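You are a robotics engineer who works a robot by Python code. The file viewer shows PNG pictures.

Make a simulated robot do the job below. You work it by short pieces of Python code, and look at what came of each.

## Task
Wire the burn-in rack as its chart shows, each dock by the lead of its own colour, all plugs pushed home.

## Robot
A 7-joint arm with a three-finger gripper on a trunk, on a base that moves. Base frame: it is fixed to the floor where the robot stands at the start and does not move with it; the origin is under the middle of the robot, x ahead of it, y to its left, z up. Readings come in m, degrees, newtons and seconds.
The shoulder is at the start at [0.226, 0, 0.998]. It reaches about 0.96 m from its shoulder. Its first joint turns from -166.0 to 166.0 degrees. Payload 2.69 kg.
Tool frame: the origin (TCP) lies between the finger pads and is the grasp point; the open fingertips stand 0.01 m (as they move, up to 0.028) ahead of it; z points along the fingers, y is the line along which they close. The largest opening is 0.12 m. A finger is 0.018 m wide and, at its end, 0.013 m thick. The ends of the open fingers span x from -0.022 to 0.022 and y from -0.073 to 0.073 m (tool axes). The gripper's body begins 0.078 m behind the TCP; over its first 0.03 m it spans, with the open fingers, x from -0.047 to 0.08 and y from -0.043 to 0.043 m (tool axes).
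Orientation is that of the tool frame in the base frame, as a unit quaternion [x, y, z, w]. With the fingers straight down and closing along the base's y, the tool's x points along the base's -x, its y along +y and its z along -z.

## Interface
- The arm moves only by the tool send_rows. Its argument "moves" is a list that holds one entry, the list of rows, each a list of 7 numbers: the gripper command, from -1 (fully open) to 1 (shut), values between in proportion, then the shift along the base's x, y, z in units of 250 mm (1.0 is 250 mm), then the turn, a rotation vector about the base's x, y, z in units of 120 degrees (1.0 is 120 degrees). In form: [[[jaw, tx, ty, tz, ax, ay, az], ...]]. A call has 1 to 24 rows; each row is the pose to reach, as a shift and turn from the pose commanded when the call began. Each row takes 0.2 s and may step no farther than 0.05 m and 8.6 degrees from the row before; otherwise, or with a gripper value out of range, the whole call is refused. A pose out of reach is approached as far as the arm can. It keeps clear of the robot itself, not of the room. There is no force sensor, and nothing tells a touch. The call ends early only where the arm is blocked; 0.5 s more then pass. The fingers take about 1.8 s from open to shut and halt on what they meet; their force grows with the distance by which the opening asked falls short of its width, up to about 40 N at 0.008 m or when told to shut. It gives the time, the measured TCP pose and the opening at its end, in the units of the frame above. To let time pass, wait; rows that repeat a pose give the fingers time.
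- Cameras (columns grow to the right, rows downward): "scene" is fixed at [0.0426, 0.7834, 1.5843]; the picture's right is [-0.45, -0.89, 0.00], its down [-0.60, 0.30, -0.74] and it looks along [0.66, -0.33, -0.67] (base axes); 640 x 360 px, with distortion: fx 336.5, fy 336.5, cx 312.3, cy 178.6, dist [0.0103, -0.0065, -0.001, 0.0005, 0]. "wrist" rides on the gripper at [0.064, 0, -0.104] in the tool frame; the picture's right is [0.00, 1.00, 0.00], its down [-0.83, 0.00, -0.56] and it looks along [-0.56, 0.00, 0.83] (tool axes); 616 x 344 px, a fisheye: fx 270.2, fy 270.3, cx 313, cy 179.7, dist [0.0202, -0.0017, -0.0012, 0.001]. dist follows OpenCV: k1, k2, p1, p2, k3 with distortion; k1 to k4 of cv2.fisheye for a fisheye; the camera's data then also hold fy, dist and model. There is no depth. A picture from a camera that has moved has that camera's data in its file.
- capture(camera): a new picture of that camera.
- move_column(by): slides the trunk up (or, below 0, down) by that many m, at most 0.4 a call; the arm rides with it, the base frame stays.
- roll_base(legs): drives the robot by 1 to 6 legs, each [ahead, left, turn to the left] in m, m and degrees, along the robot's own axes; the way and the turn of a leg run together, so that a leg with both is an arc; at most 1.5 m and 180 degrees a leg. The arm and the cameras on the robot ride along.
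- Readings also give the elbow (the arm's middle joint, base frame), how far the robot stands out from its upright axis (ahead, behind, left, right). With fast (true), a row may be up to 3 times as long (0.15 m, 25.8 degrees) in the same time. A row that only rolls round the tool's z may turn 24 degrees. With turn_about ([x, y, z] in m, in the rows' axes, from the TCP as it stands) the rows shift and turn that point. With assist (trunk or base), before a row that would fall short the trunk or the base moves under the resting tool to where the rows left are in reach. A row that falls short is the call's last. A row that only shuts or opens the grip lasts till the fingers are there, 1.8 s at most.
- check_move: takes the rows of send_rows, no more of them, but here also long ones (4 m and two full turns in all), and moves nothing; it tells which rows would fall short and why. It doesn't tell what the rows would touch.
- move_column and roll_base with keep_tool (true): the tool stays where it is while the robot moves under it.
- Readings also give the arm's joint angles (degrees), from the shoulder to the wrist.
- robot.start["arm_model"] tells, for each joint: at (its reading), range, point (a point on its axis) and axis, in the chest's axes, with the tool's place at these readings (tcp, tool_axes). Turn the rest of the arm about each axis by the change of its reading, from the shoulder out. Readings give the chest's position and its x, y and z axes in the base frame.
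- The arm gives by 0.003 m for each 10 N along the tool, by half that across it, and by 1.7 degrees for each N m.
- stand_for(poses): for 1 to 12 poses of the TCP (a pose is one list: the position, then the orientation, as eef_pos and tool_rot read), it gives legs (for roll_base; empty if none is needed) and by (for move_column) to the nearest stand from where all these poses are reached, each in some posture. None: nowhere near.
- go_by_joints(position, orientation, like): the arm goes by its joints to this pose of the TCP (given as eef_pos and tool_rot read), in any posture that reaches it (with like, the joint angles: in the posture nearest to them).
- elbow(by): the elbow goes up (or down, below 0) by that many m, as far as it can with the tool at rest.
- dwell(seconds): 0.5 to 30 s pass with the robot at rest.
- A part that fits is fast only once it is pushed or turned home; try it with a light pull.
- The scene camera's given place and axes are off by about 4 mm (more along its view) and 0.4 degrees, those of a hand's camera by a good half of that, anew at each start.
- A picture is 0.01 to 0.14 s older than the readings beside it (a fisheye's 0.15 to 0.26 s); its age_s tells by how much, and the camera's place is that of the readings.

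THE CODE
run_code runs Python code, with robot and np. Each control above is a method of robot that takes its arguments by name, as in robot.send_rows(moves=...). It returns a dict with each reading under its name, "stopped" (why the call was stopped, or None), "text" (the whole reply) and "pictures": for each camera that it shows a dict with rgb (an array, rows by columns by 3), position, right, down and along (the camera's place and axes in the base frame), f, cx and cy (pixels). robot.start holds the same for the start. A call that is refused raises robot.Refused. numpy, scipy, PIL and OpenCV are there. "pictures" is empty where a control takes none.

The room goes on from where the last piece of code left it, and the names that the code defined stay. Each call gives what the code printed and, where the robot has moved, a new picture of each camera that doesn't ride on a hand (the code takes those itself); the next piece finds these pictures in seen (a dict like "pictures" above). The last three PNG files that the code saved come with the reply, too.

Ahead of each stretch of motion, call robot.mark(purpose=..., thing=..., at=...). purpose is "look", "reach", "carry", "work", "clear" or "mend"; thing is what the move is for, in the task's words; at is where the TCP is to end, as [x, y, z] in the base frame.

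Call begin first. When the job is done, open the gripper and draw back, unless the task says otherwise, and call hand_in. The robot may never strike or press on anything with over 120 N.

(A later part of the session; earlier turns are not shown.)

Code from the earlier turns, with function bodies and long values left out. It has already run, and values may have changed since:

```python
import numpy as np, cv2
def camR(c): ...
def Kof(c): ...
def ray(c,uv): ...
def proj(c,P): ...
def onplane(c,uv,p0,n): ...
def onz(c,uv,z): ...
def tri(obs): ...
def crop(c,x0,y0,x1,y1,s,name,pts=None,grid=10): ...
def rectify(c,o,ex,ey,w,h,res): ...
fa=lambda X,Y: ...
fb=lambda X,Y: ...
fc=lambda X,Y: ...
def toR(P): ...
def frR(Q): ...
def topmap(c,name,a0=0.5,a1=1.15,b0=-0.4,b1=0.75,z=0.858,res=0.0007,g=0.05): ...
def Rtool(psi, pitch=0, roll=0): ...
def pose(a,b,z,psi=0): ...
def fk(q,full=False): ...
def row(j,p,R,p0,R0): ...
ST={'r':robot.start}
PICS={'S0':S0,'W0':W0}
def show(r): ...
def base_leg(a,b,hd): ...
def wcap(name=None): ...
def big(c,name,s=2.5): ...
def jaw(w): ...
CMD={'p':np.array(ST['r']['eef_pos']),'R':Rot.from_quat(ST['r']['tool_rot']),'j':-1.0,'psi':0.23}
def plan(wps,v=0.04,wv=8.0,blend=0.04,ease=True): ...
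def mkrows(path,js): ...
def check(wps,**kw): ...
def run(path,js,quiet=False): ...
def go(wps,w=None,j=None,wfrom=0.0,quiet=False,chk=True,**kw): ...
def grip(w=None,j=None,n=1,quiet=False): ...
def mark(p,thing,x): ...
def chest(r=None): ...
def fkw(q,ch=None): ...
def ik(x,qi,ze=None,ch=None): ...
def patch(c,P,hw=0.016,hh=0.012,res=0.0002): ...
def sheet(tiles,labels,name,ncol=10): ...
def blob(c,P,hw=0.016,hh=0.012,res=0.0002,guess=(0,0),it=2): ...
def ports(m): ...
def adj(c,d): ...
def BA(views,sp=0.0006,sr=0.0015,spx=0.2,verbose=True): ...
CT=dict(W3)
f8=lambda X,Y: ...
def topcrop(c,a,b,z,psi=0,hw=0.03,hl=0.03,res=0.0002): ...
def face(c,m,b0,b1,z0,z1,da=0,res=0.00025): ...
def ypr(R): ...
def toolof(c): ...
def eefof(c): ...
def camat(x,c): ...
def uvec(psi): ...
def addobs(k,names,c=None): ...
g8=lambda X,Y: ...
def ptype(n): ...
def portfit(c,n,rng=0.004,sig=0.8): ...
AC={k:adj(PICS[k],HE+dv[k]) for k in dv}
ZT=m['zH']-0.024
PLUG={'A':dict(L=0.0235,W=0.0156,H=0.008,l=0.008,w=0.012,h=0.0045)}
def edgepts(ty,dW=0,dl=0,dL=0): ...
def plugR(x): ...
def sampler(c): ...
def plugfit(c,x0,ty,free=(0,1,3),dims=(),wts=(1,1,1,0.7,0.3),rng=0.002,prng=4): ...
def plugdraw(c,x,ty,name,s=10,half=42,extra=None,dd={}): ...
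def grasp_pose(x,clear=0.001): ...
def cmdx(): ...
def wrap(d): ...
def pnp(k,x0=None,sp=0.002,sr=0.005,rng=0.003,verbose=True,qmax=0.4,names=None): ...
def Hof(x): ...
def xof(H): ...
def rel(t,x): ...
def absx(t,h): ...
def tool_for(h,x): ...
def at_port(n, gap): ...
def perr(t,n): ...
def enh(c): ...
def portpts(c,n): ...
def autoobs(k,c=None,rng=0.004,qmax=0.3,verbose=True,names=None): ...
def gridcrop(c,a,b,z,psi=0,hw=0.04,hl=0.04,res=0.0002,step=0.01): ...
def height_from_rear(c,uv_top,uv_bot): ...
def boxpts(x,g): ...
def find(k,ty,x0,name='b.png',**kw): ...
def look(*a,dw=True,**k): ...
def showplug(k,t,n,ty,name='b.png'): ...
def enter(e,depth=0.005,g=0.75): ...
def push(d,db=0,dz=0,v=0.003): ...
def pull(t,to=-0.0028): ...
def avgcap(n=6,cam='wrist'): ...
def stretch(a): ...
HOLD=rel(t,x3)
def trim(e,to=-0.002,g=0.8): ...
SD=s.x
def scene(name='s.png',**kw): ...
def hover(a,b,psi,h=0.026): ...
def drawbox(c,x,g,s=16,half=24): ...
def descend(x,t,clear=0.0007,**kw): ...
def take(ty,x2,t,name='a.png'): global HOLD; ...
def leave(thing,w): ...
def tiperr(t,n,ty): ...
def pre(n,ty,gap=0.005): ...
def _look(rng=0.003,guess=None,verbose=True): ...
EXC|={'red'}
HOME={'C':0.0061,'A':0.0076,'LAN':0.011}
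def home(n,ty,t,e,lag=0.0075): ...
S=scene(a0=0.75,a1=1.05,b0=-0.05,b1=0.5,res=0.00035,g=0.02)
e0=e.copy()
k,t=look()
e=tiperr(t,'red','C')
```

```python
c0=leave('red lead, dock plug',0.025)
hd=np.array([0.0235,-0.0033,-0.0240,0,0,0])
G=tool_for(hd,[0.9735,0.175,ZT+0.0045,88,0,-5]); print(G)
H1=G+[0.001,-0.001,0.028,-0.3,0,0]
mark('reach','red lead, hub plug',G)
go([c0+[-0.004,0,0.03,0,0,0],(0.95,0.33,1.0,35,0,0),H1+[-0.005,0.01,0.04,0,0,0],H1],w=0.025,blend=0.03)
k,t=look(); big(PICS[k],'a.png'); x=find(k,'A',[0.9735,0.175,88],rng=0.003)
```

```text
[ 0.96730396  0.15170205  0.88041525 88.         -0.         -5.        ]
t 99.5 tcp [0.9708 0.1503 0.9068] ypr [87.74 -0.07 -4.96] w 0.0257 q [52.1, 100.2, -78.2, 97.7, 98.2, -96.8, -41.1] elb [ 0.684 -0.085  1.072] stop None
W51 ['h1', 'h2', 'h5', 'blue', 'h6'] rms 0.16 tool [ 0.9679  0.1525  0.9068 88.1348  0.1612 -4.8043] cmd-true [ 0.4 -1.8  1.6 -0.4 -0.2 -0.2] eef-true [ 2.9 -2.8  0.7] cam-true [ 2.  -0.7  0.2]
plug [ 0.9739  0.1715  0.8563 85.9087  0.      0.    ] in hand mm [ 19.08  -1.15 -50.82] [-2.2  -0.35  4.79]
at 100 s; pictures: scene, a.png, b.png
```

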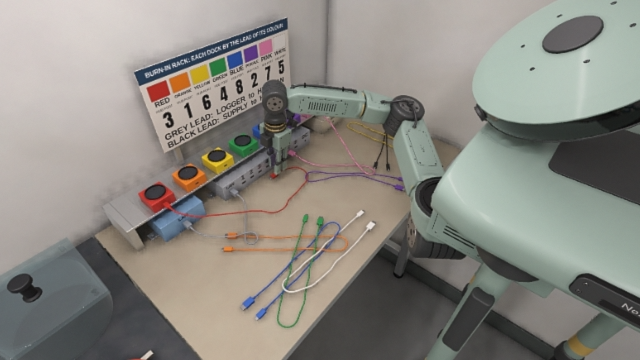

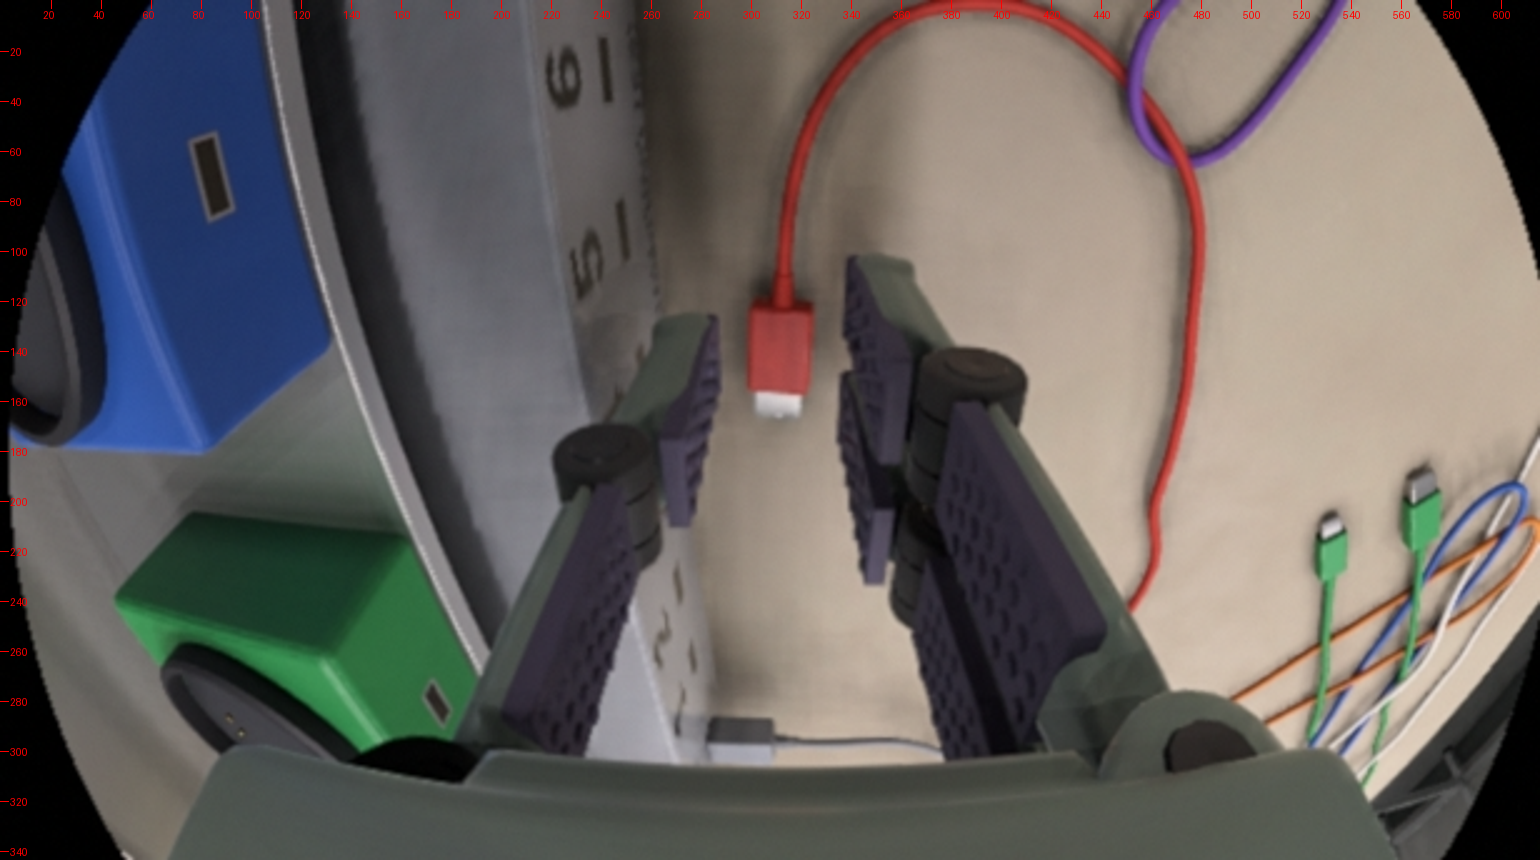

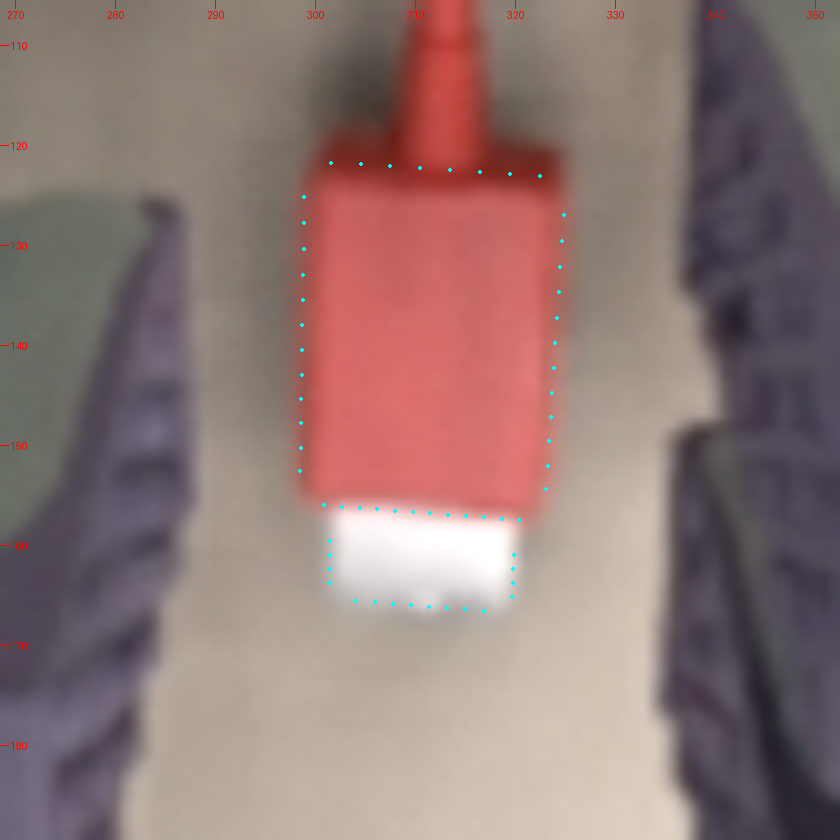

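```python
hd=np.array([0.0232,-0.0029,-0.0238,0,0,0])
G=tool_for(hd,[x[0],x[1],ZT+0.0045,x[3],0,-5]); d=wrap(G-t); d[4:]=0; c0=cmdx(); d[2]=G[2]+0.0014-c0[2]; mid=c0+d; mid[2]=c0[2]+d[2]*0.4
go([mid,c0+d],v=0.010,blend=0.005)
k,t=look(); x2=find(k,'A',[x[0],x[1],x[3]],rng=0.001,prng=0); big(PICS[k],'a.png')
```

```text
t 101.1 tcp [0.968  0.147  0.8811] ypr [85.35  0.01 -5.09] w 0.0257 q [52.9, 98.1, -80.0, 99.7, 95.8, -95.3, -38.2] elb [ 0.684 -0.093  1.057] stop None
W52 ['h1', 'h2', 'h5', 'blue', 'h6'] rms 0.17 tool [ 0.966   0.1493  0.8804 85.8302  0.0959 -4.7113] cmd-true [ 1.7 -2.4  1.3 -0.4 -0.1 -0.3] eef-true [ 1.9 -2.2  0.9] cam-true [ 2.4 -1.5  0.5]
plug [ 0.9739  0.1713  0.8563 85.0522  0.      0.    ] in hand mm [ 22.51  -4.21 -24.56] [-0.77 -0.16  4.71]
at 102 s; pictures: scene, b.png, a.png
```

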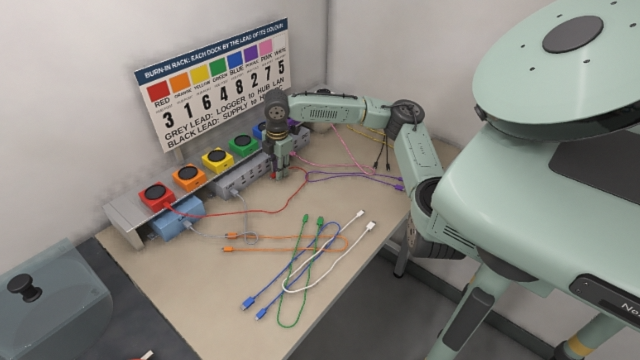

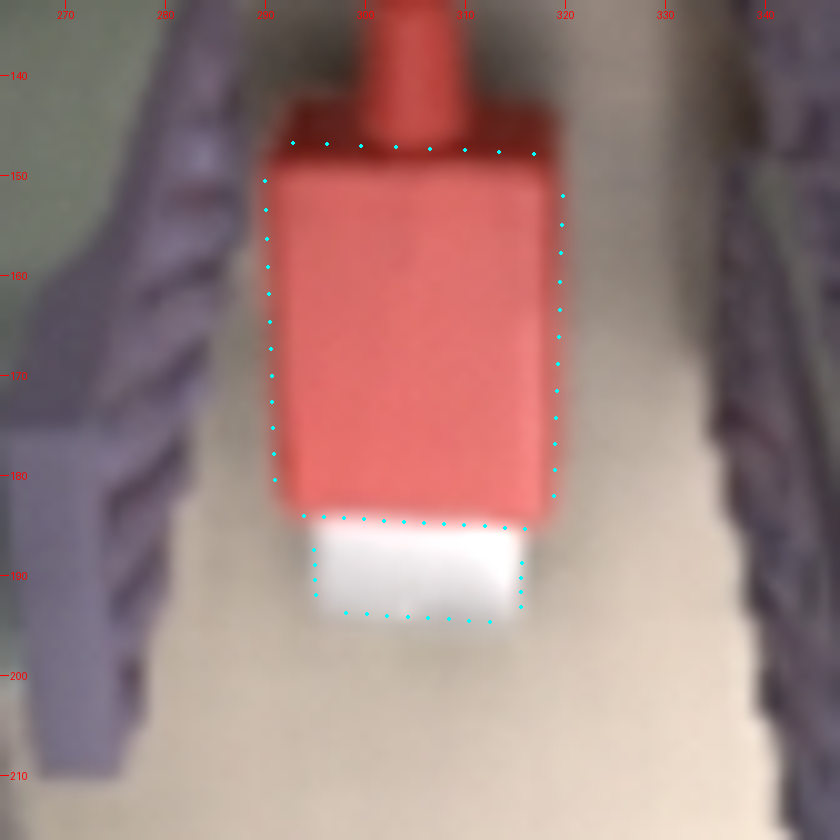

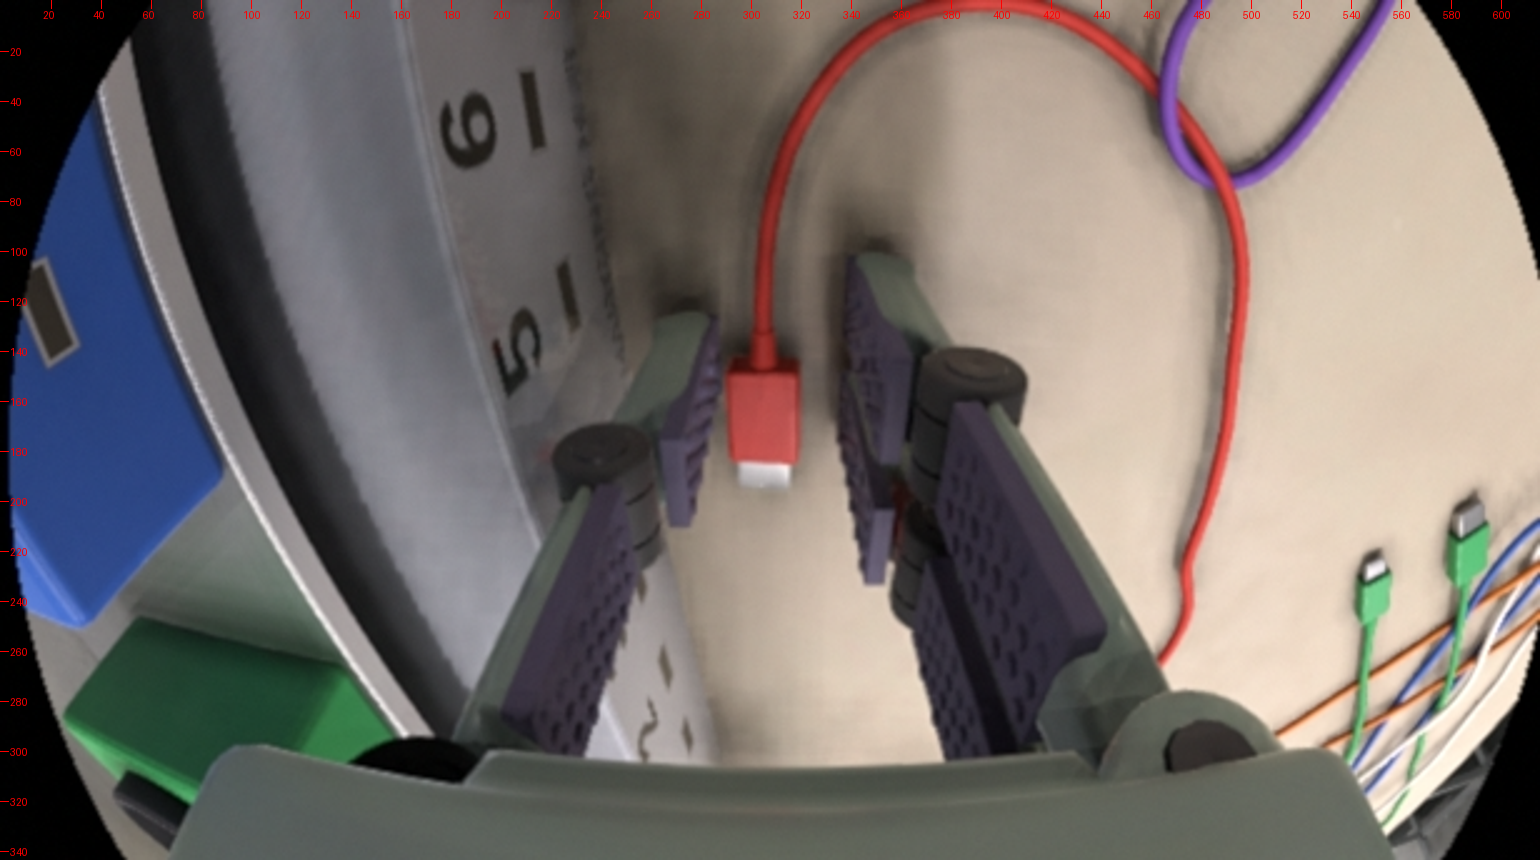

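```python
k,t=take('A',x2,t)
xr=absx(t,HOLD); 
for rl in (0,-4.7):
    xx=xr.copy(); xx[5]=rl; xx[2]=ZT+0.004+(0.0006 if rl else 0); xf,_=plugfit(AC[k],xx,'A',rng=0); print(rl,rel(t,xf))
plugdraw(enh(AC[k]),xf,'A','b.png')
```

```text
t 102.6 tcp [0.9679 0.1471 0.8814] ypr [85.35 -0.08 -5.02] w 0.0164 q [52.9, 98.1, -79.9, 99.7, 95.8, -95.3, -38.2] elb [ 0.684 -0.093  1.057] stop None
W53 ['h1', 'h2', 'h5', 'blue', 'h6'] rms 0.09 tool [ 0.966   0.1493  0.8805 85.8344  0.07   -4.743 ] cmd-true [ 1.7 -2.3  1.2 -0.4 -0.1 -0.3] eef-true [ 1.9 -2.1  0.9] cam-true [ 2.4 -1.5  0.4]
plug [ 0.9705  0.1718  0.8563 83.7739  0.      0.    ] in hand mm [ 22.72  -0.8  -24.36] [-2.05 -0.24  4.74]
size-based dz mm 2.25
0 [ 0.02272165 -0.00082592 -0.02435876 -2.10586217 -0.24483627  4.7371872 ]
-4.7 [ 0.02232086 -0.00099225 -0.02377    -1.97618461 -0.23408957  0.03772918]
at 103 s; pictures: scene, a.png, b.png
```

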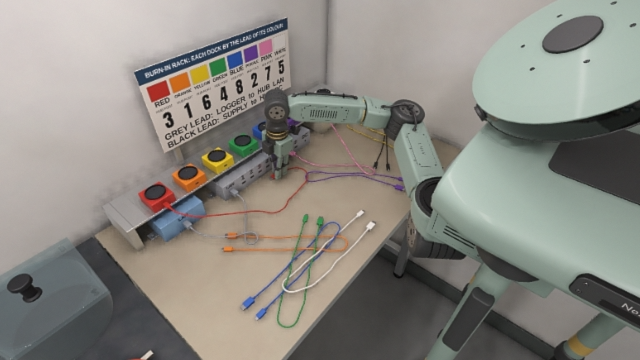

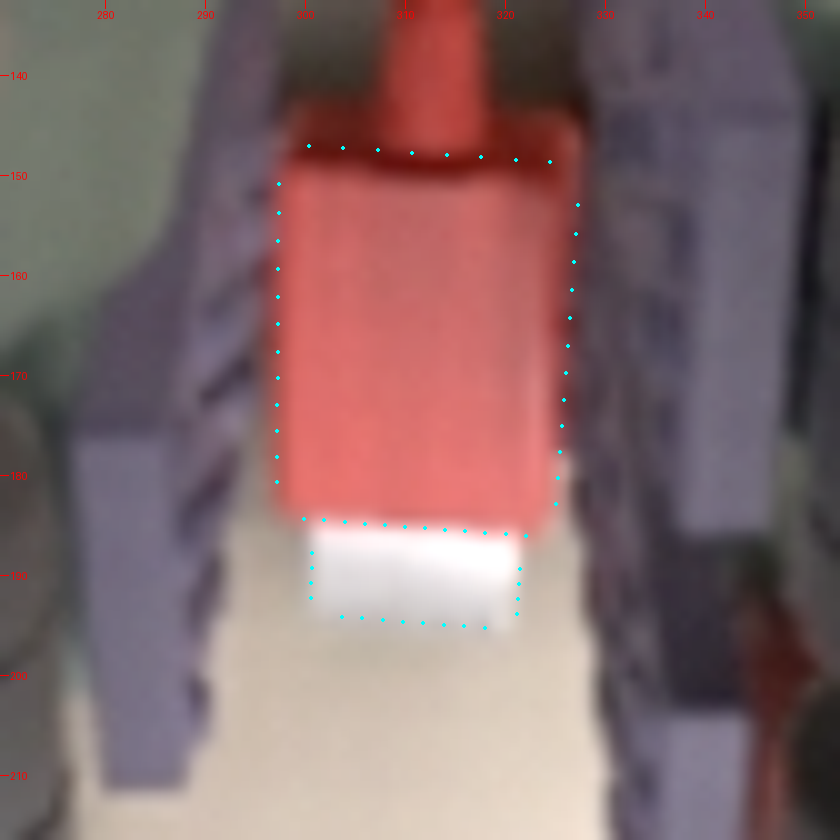

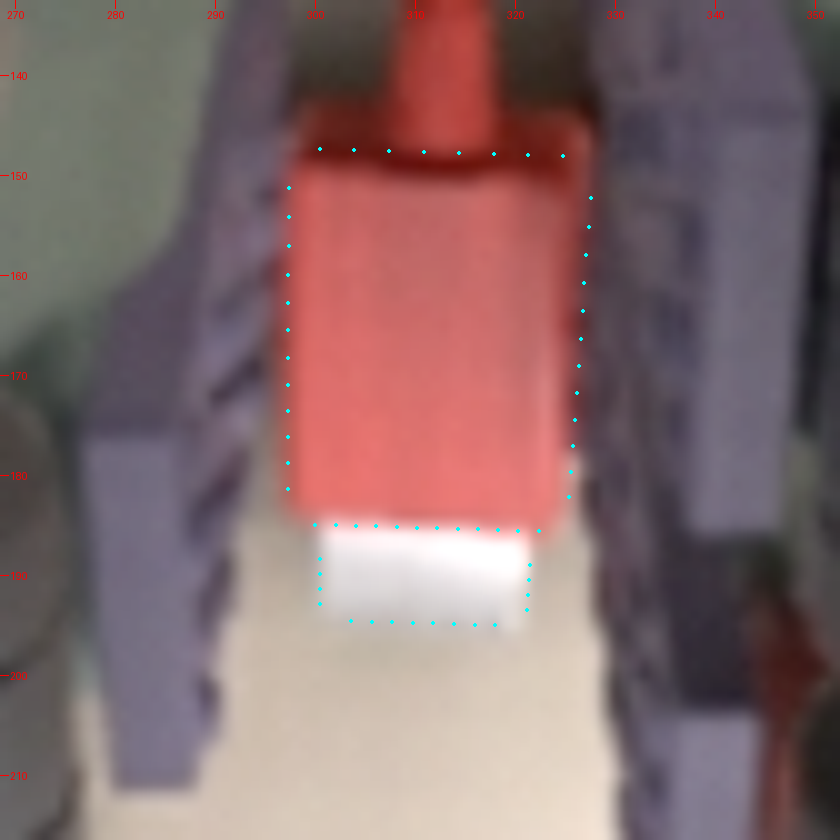

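```python
HOLD[5]=4.74
def carry(n,ty,vias,thing,gap=0.004,off=(0.0008,-0.0009,0.0009,-0.35,0,0),back=0.022,v=0.035,blend=0.04):
    Tp=pre(n,ty,gap); Tc=Tp+np.array(off); mark('carry',thing,Tp+[gap+PLUG[ty]['l'],0,0,0,0,0])
    wps=list(vias)+[Tc+[-back,0,0.001,0,0,0],Tc+[-0.006,0,0,0,0,0]]
    tx=check(wps+[Tc+[0.025,0,0,0,0,0]],v=v,blend=blend)
    if 'every row is in reach' not in tx: raise RuntimeError(tx)
    path=np.r_[plan(wps,v=v,blend=blend),[Tc+[-0.003,0,0,0,0,0]],[Tc]]
    run(path,[CMD['j']]*len(path)); EXC.add(n)
    k,t=look(); e=tiperr(t,n,ty); showplug(k,t,n,ty); big(PICS[k],'c.png'); mark('work',thing,Tp+[gap+PLUG[ty]['l'],0,0,0,0,0])
    return k,t,e
c0=cmdx()
k,t,e=carry('h3','A',[c0+[-0.015,0.005,0.02,-5,0,0],(0.935,0.185,0.905,30,0,-4.8)],'red lead, hub plug into port 3',blend=0.02)
```

```text
t 105.8 tcp [0.9695 0.1931 0.9013] ypr [ 1.63 -0.33 -4.88] w 0.0164 q [44.1, 107.3, -85.9, 93.8, 104.2, -96.2, 48.3] elb [ 0.711 -0.044  1.111] stop None
W54 ['hDC', 'orange', 'h5', 'h6', 'purple', 'h8'] rms 0.05 tool [ 0.9692  0.1941  0.9006  2.0791  0.3806 -4.7297] cmd-true [-0.2 -1.   0.8 -0.4 -0.3 -0. ] eef-true [ 0.1 -0.9  0.8] cam-true [ 0.  -0.8  0.1]
tip vs h3 a -2.84  b 0.16  z 0.28 mm  ypr [0.02 0.31 0.03]
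at 106 s; pictures: scene, b.png, c.png
```

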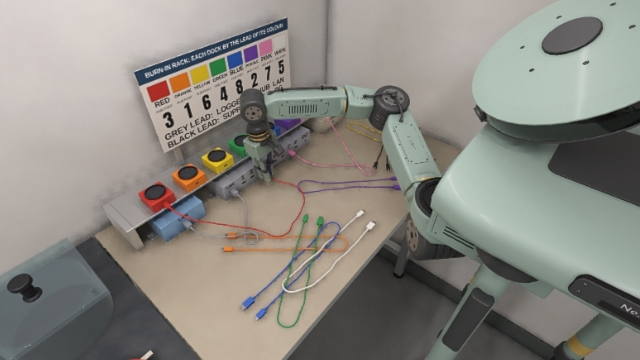

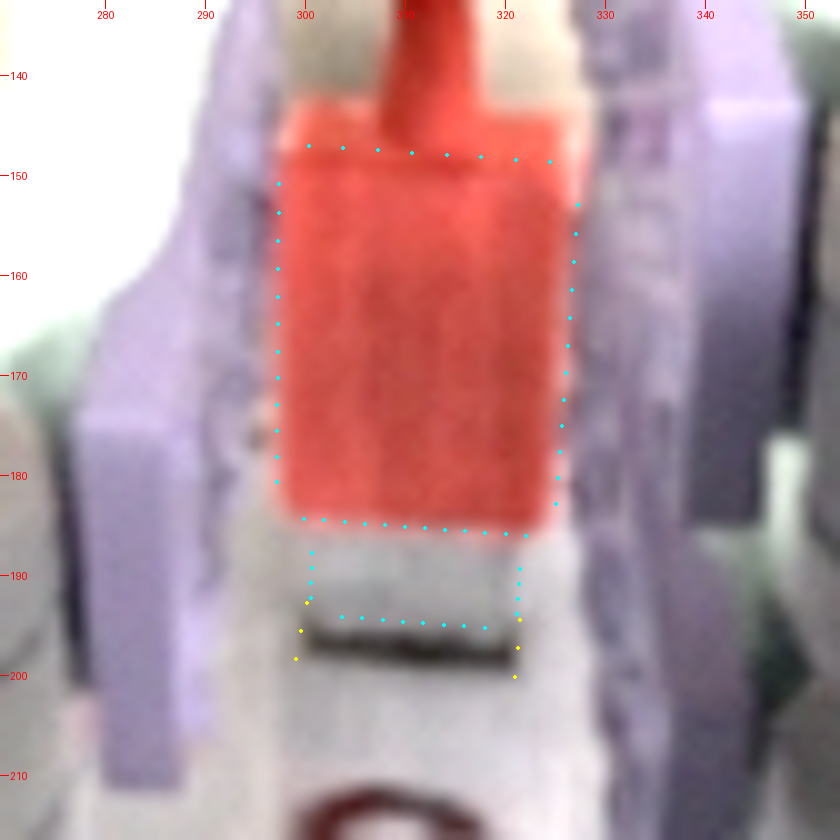

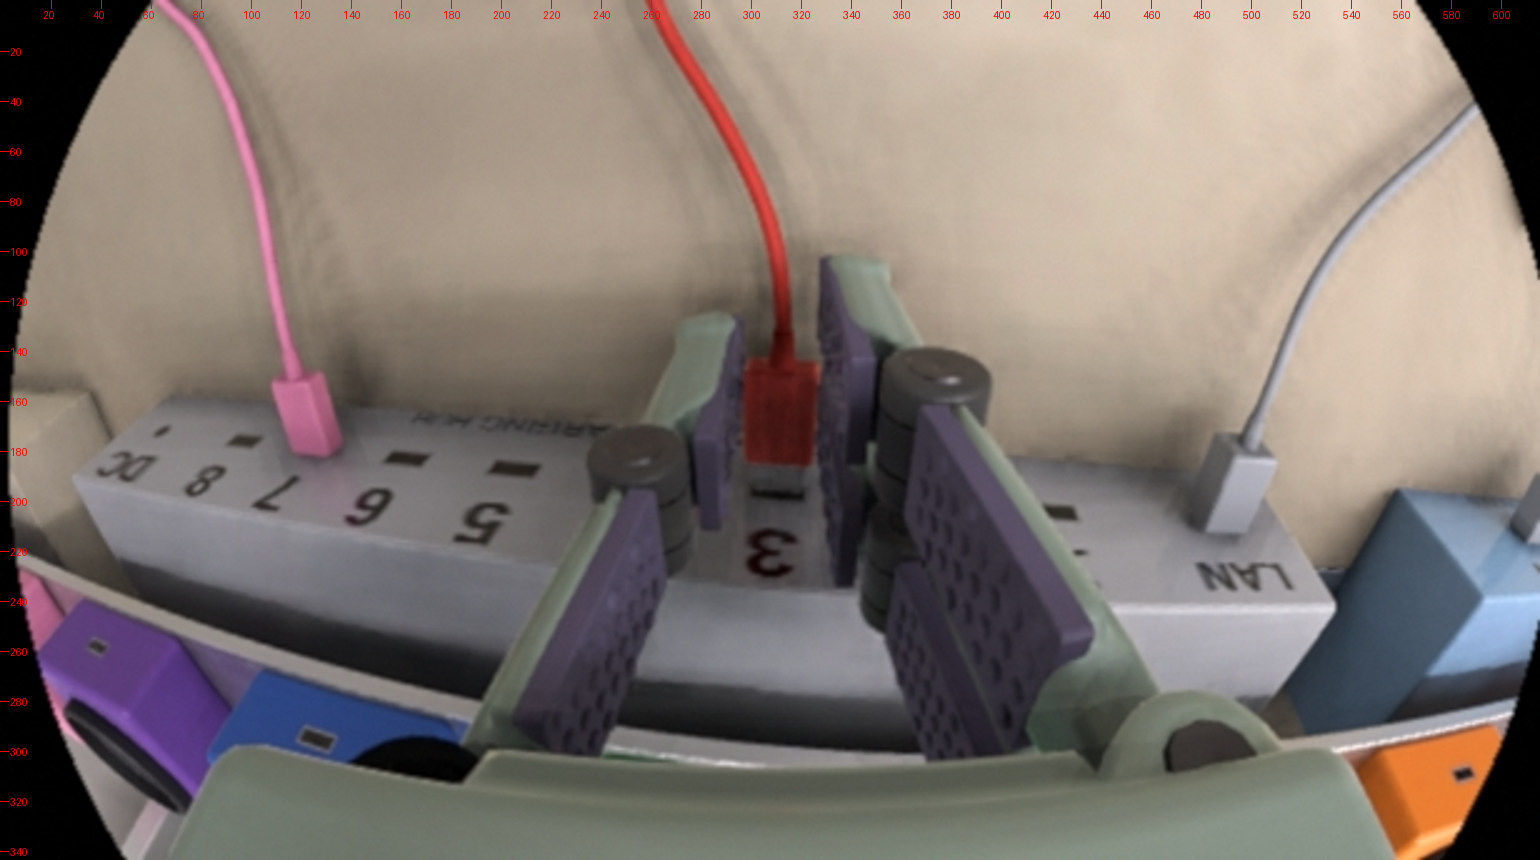

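```python
enter(e,depth=0.0035,g=0.8); k,t=look(); e=tiperr(t,'h3','A'); showplug(k,t,'h3','A')
if e[0]>0.0008: k,t,e,ok=home('h3','A',t,e)
```

```text
t 107.3 tcp [0.9731 0.1924 0.9019] ypr [ 1.72  0.23 -4.76] w 0.0164 q [43.4, 107.1, -86.1, 92.3, 104.2, -96.7, 47.4] elb [ 0.715 -0.037  1.11 ] stop None
W55 ['hDC', 'h1', 'orange', 'h5', 'blue', 'h6', 'purple', 'h8'] rms 0.22 tool [ 0.9736  0.1938  0.9012  2.1591 -0.1084 -4.6659] cmd-true [ 1.7 -0.8 -0.  -0.4  0.2 -0.1] eef-true [-0.4 -1.5  0.8] cam-true [ 1.3 -0.3  1. ]
tip vs h3 a 1.36  b -0.12  z 0.59 mm  ypr [ 0.1  -0.18  0.07]
t 108.5 tcp [0.9771 0.1932 0.9022] ypr [ 1.74  0.23 -4.76] w 0.0164 q [42.8, 107.0, -86.2, 91.2, 104.0, -97.0, 46.8] elb [ 0.717 -0.036  1.107] stop None
advanced 4.0 mm
t 109.3 tcp [0.9787 0.1928 0.9036] ypr [ 1.81  1.21 -4.9 ] w 0.0164 q [41.9, 106.7, -86.5, 89.6, 104.2, -97.8, 46.1] elb [ 0.72  -0.033  1.108] stop None
W56 ['hDC', 'h1', 'h5', 'blue', 'h6', 'purple', 'h8'] rms 0.07 tool [ 0.9797  0.1941  0.9016  2.1419 -0.9853 -4.8115] cmd-true [ 7.6 -1.2 -0.4 -0.4  1.1  0.1] eef-true [-1.  -1.2  2. ] cam-true [ 0.8 -2.1  1.9]
tip vs h3 a 7.09  b 0.13  z 0.54 mm  ypr [ 0.08 -1.05 -0.1 ]
t 110.7 tcp [0.9788 0.1927 0.9018] ypr [ 1.87 -0.26 -4.64] w 0.0164 q [43.2, 106.7, -85.8, 91.8, 103.4, -96.6, 47.0] elb [ 0.714 -0.039  1.103] stop None
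W57 ['hDC', 'h1', 'orange', 'h5', 'blue', 'h6', 'purple', 'h8'] rms 0.07 tool [ 0.9788  0.1938  0.9009  2.2469  0.5795 -4.488 ] cmd-true [-1.6 -0.9  0.3 -0.5 -0.5 -0.3] eef-true [-0.  -1.1  0.9] cam-true [ 0.6 -1.2  0.1]
tip vs h3 a 6.85  b 0.08  z 0.66 mm  ypr [0.19 0.5  0.28]
HOME and fast
at 111 s; pictures: scene, b.png
```

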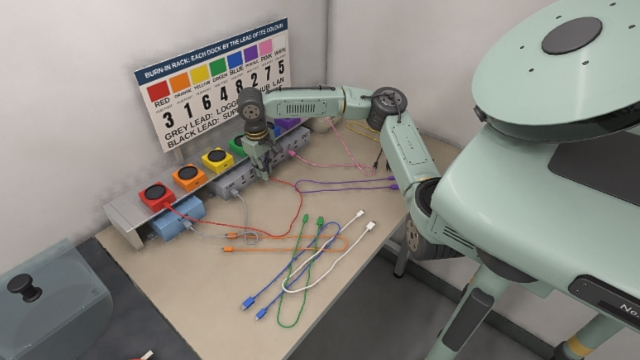

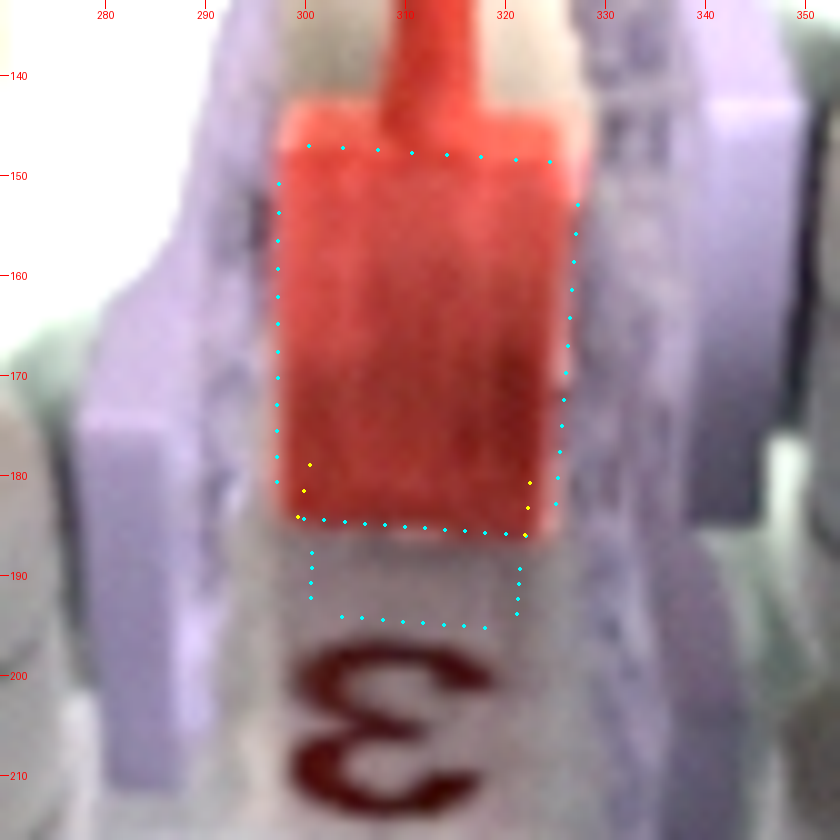

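```python
S=adj(avgcap(3,'scene'),SD)
sheet([gridcrop(S,0.745,0.225,ZT+0.007,0,0.05,0.05,0.00015),gridcrop(AC['W3'],0.745,0.225,ZT+0.007,0,0.05,0.05,0.00015)],['',''],'a.png',2)
```

```text
at 111 s; pictures: a.png
```

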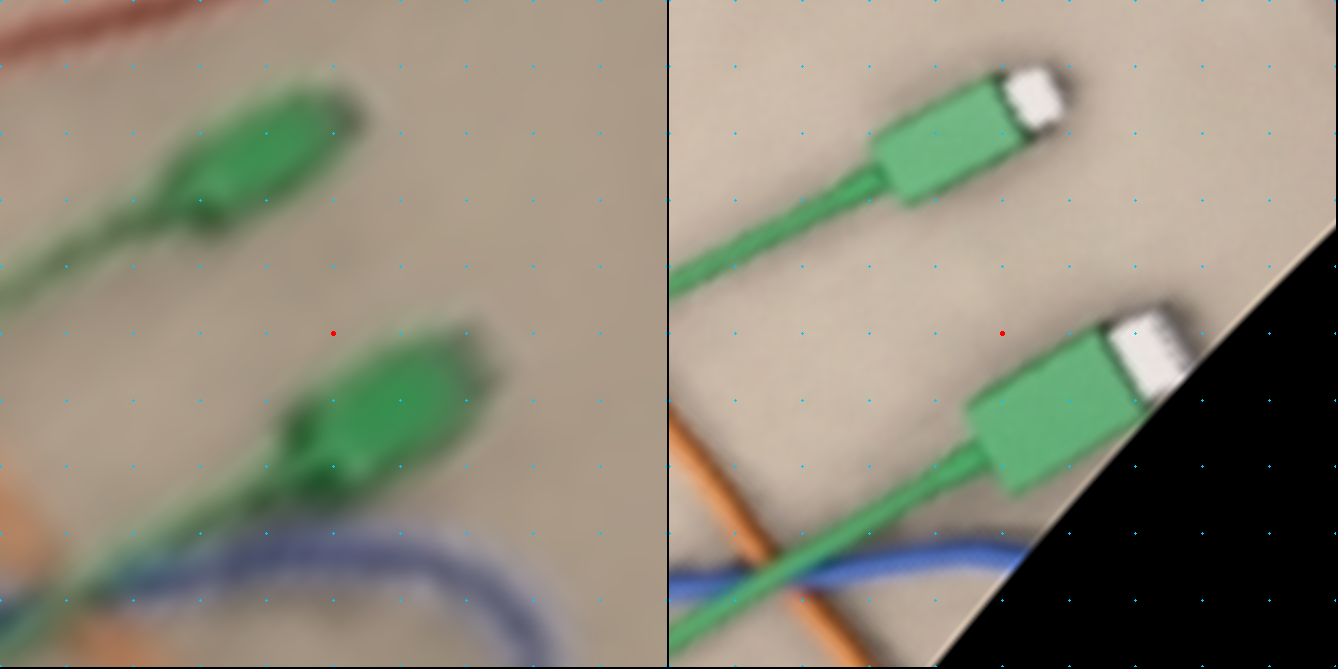

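```python
XF=-0.023
c0=leave('red lead, hub plug',0.026)
e1,e2=uvec(-58); H1=hover(0.739,0.207,-58,0.02)+np.r_[0.022*e1,0,0,0]+[0.001,0,0.002,0,0,0]
mark('reach','green lead, hub plug',hover(0.739,0.207,-58,0.001))
go([c0+[-0.004,0,0.04,0,0,0],(0.86,0.2,0.945,-20,0,0),H1+[0.004,0,0.035,0,0,0],H1],w=0.027,blend=0.03)
k,t=look(); big(PICS[k],'a.png'); x=find(k,'A',[0.739,0.207,-58],rng=0.004); S=scene()
```

```text
t 114.1 tcp [0.7426 0.2088 0.9025] ypr [-57.67   0.14   0.08] w 0.0262 q [66.6, 107.2, -69.5, 136.7, 116.6, -90.7, 130.7] elb [ 0.605 -0.127  1.116] stop None
W58 ['h1', 'h2'] rms 0.02 tool [  0.7417   0.2088   0.9016 -57.6471   0.1443  -0.0791] cmd-true [-1.8 -0.7 -1.3 -0.4 -0.1  0.1] eef-true [ 1.1 -0.   1.2] cam-true [-0.1 -0.3  1. ]
plug [  0.7392   0.208    0.8563 -59.6627   0.       0.    ] in hand mm [ -0.8   -2.49 -45.33] [-2.02 -0.15  0.07]
at 115 s; pictures: scene, a.png, b.png, s.png
```

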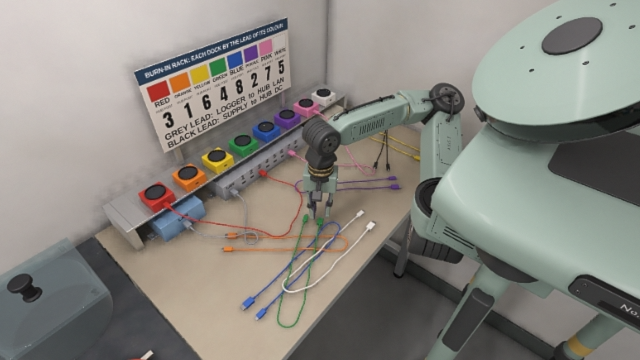

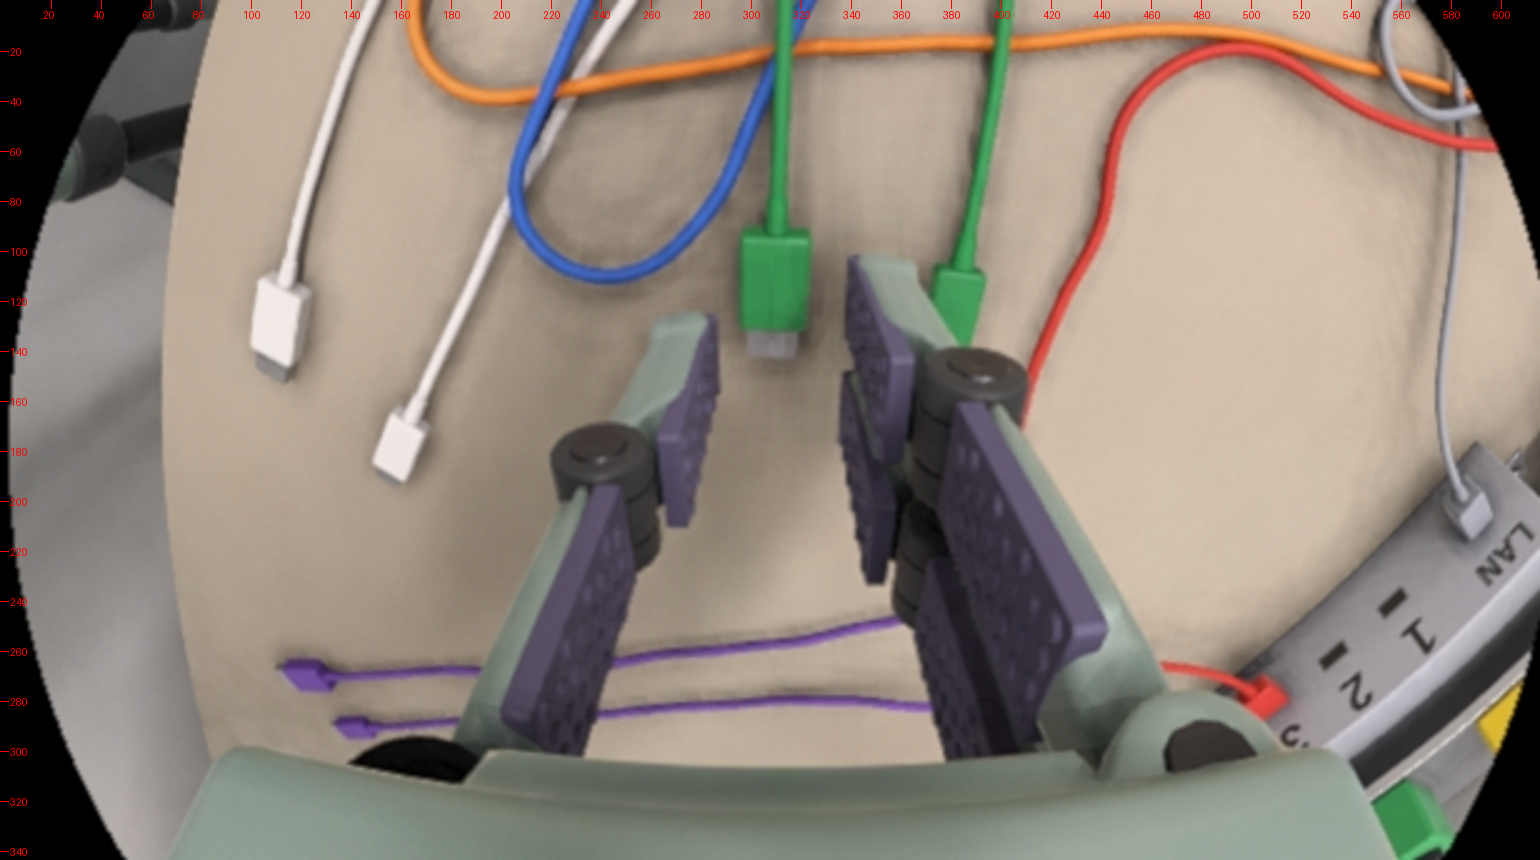

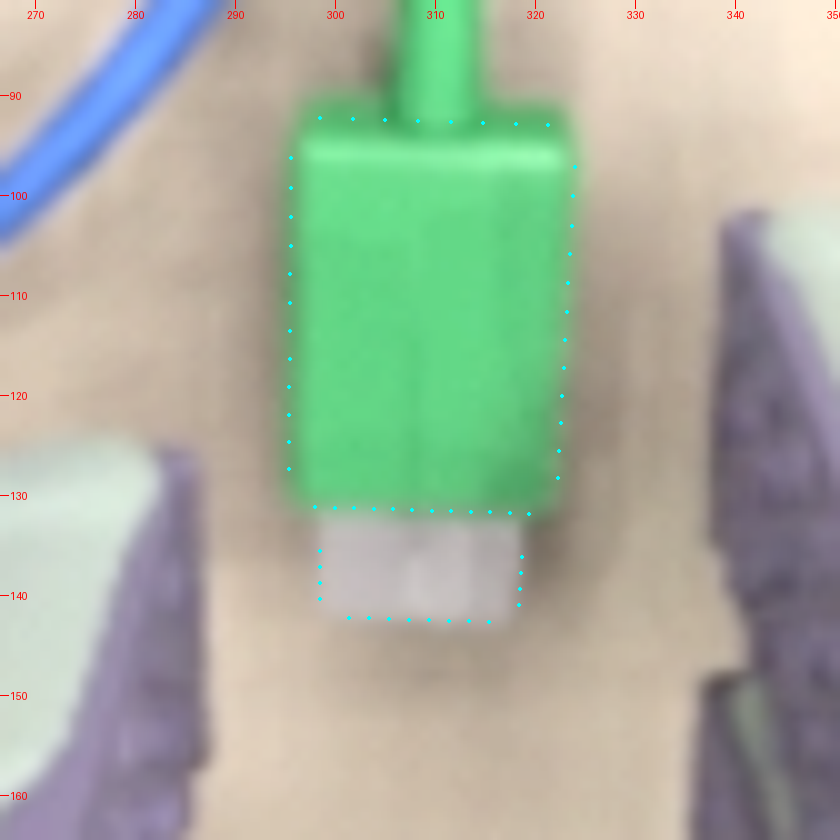

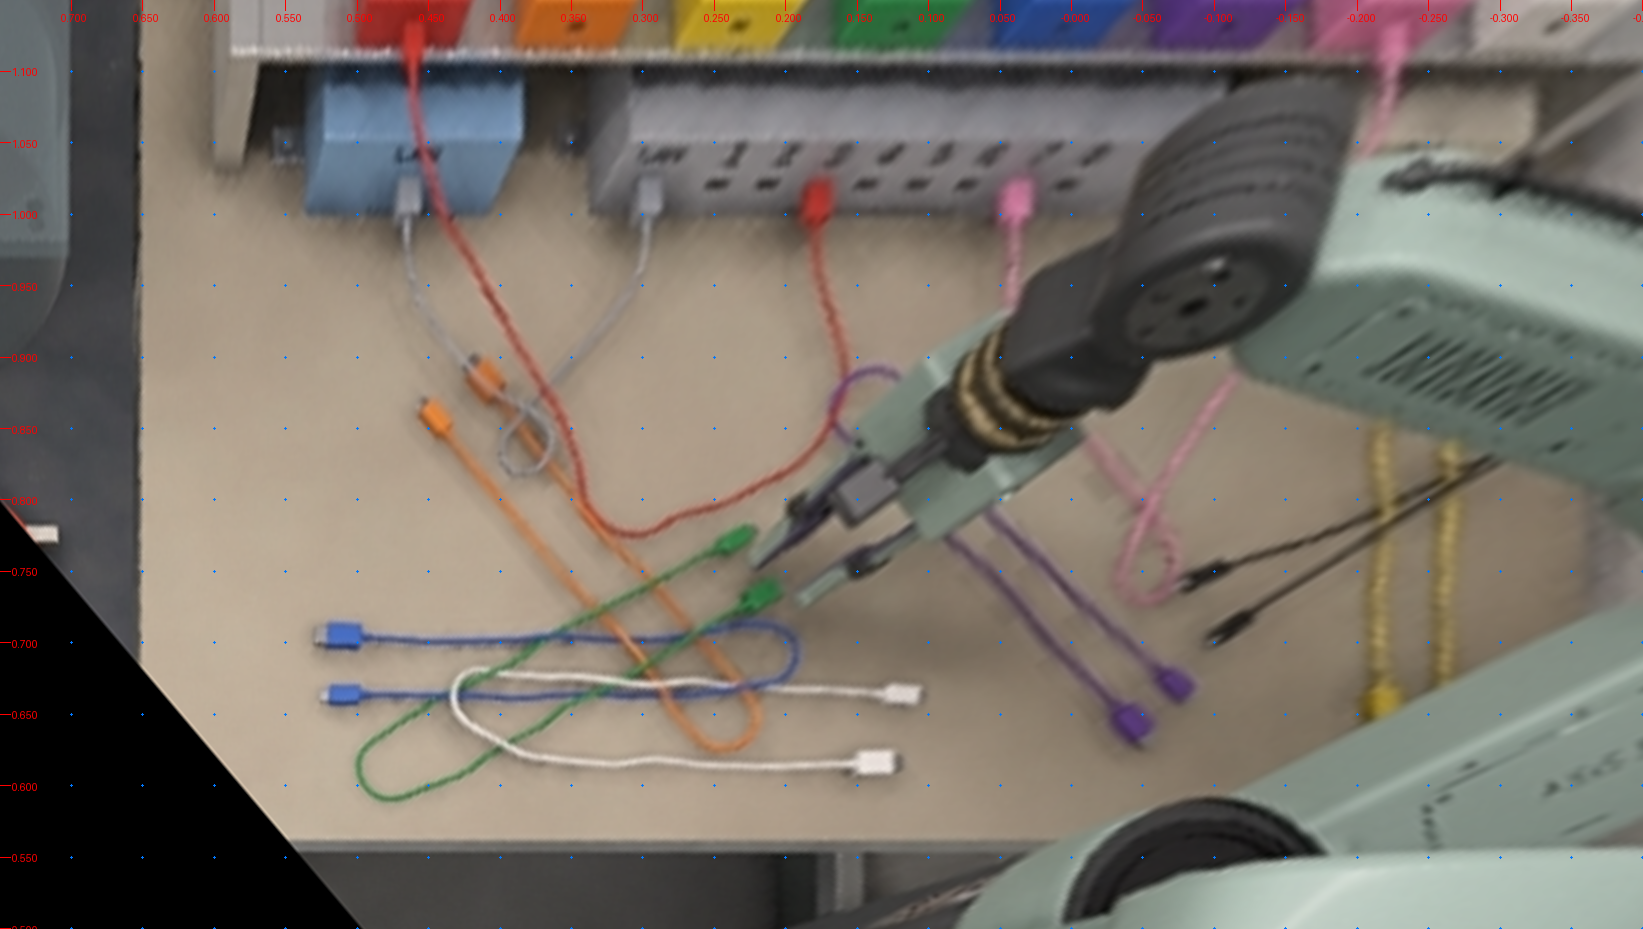

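```python
G=grasp_pose(x,0.001); d=wrap(G-t); d[4:]=0; c0=cmdx(); d[2]=G[2]+0.0002-c0[2]; e1,e2=uvec(x[3]); Gc=c0+d
go([Gc+np.r_[0.023*e1,0,0,0]+[0,0,0.0005,0,0,0],Gc],v=0.011,blend=0.004)
k,t=look(); x2=find(k,'A',[x[0],x[1],x[3]],rng=0.002,prng=0); big(PICS[k],'a.png')
```

```text
t 116.1 tcp [0.7281 0.2247 0.879 ] ypr [-59.7   0.    0. ] w 0.0262 q [64.2, 107.4, -72.3, 140.2, 114.4, -87.5, 137.5] elb [ 0.619 -0.12   1.115] stop None
W59 ['h1', 'h2'] rms 0.04 tool [  0.728    0.2261   0.8785 -59.6592   0.1128   0.0587] cmd-true [-1.8  1.4  1.  -0.4 -0.1 -0.1] eef-true [ 0.  -1.4  0.5] cam-true [ 0.7 -0.  -0.1]
plug [  0.7392   0.2091   0.8563 -60.006    0.       0.    ] in hand mm [ 20.29   1.05 -22.27] [-0.35 -0.11 -0.06]
at 117 s; pictures: scene, b.png, a.png
```

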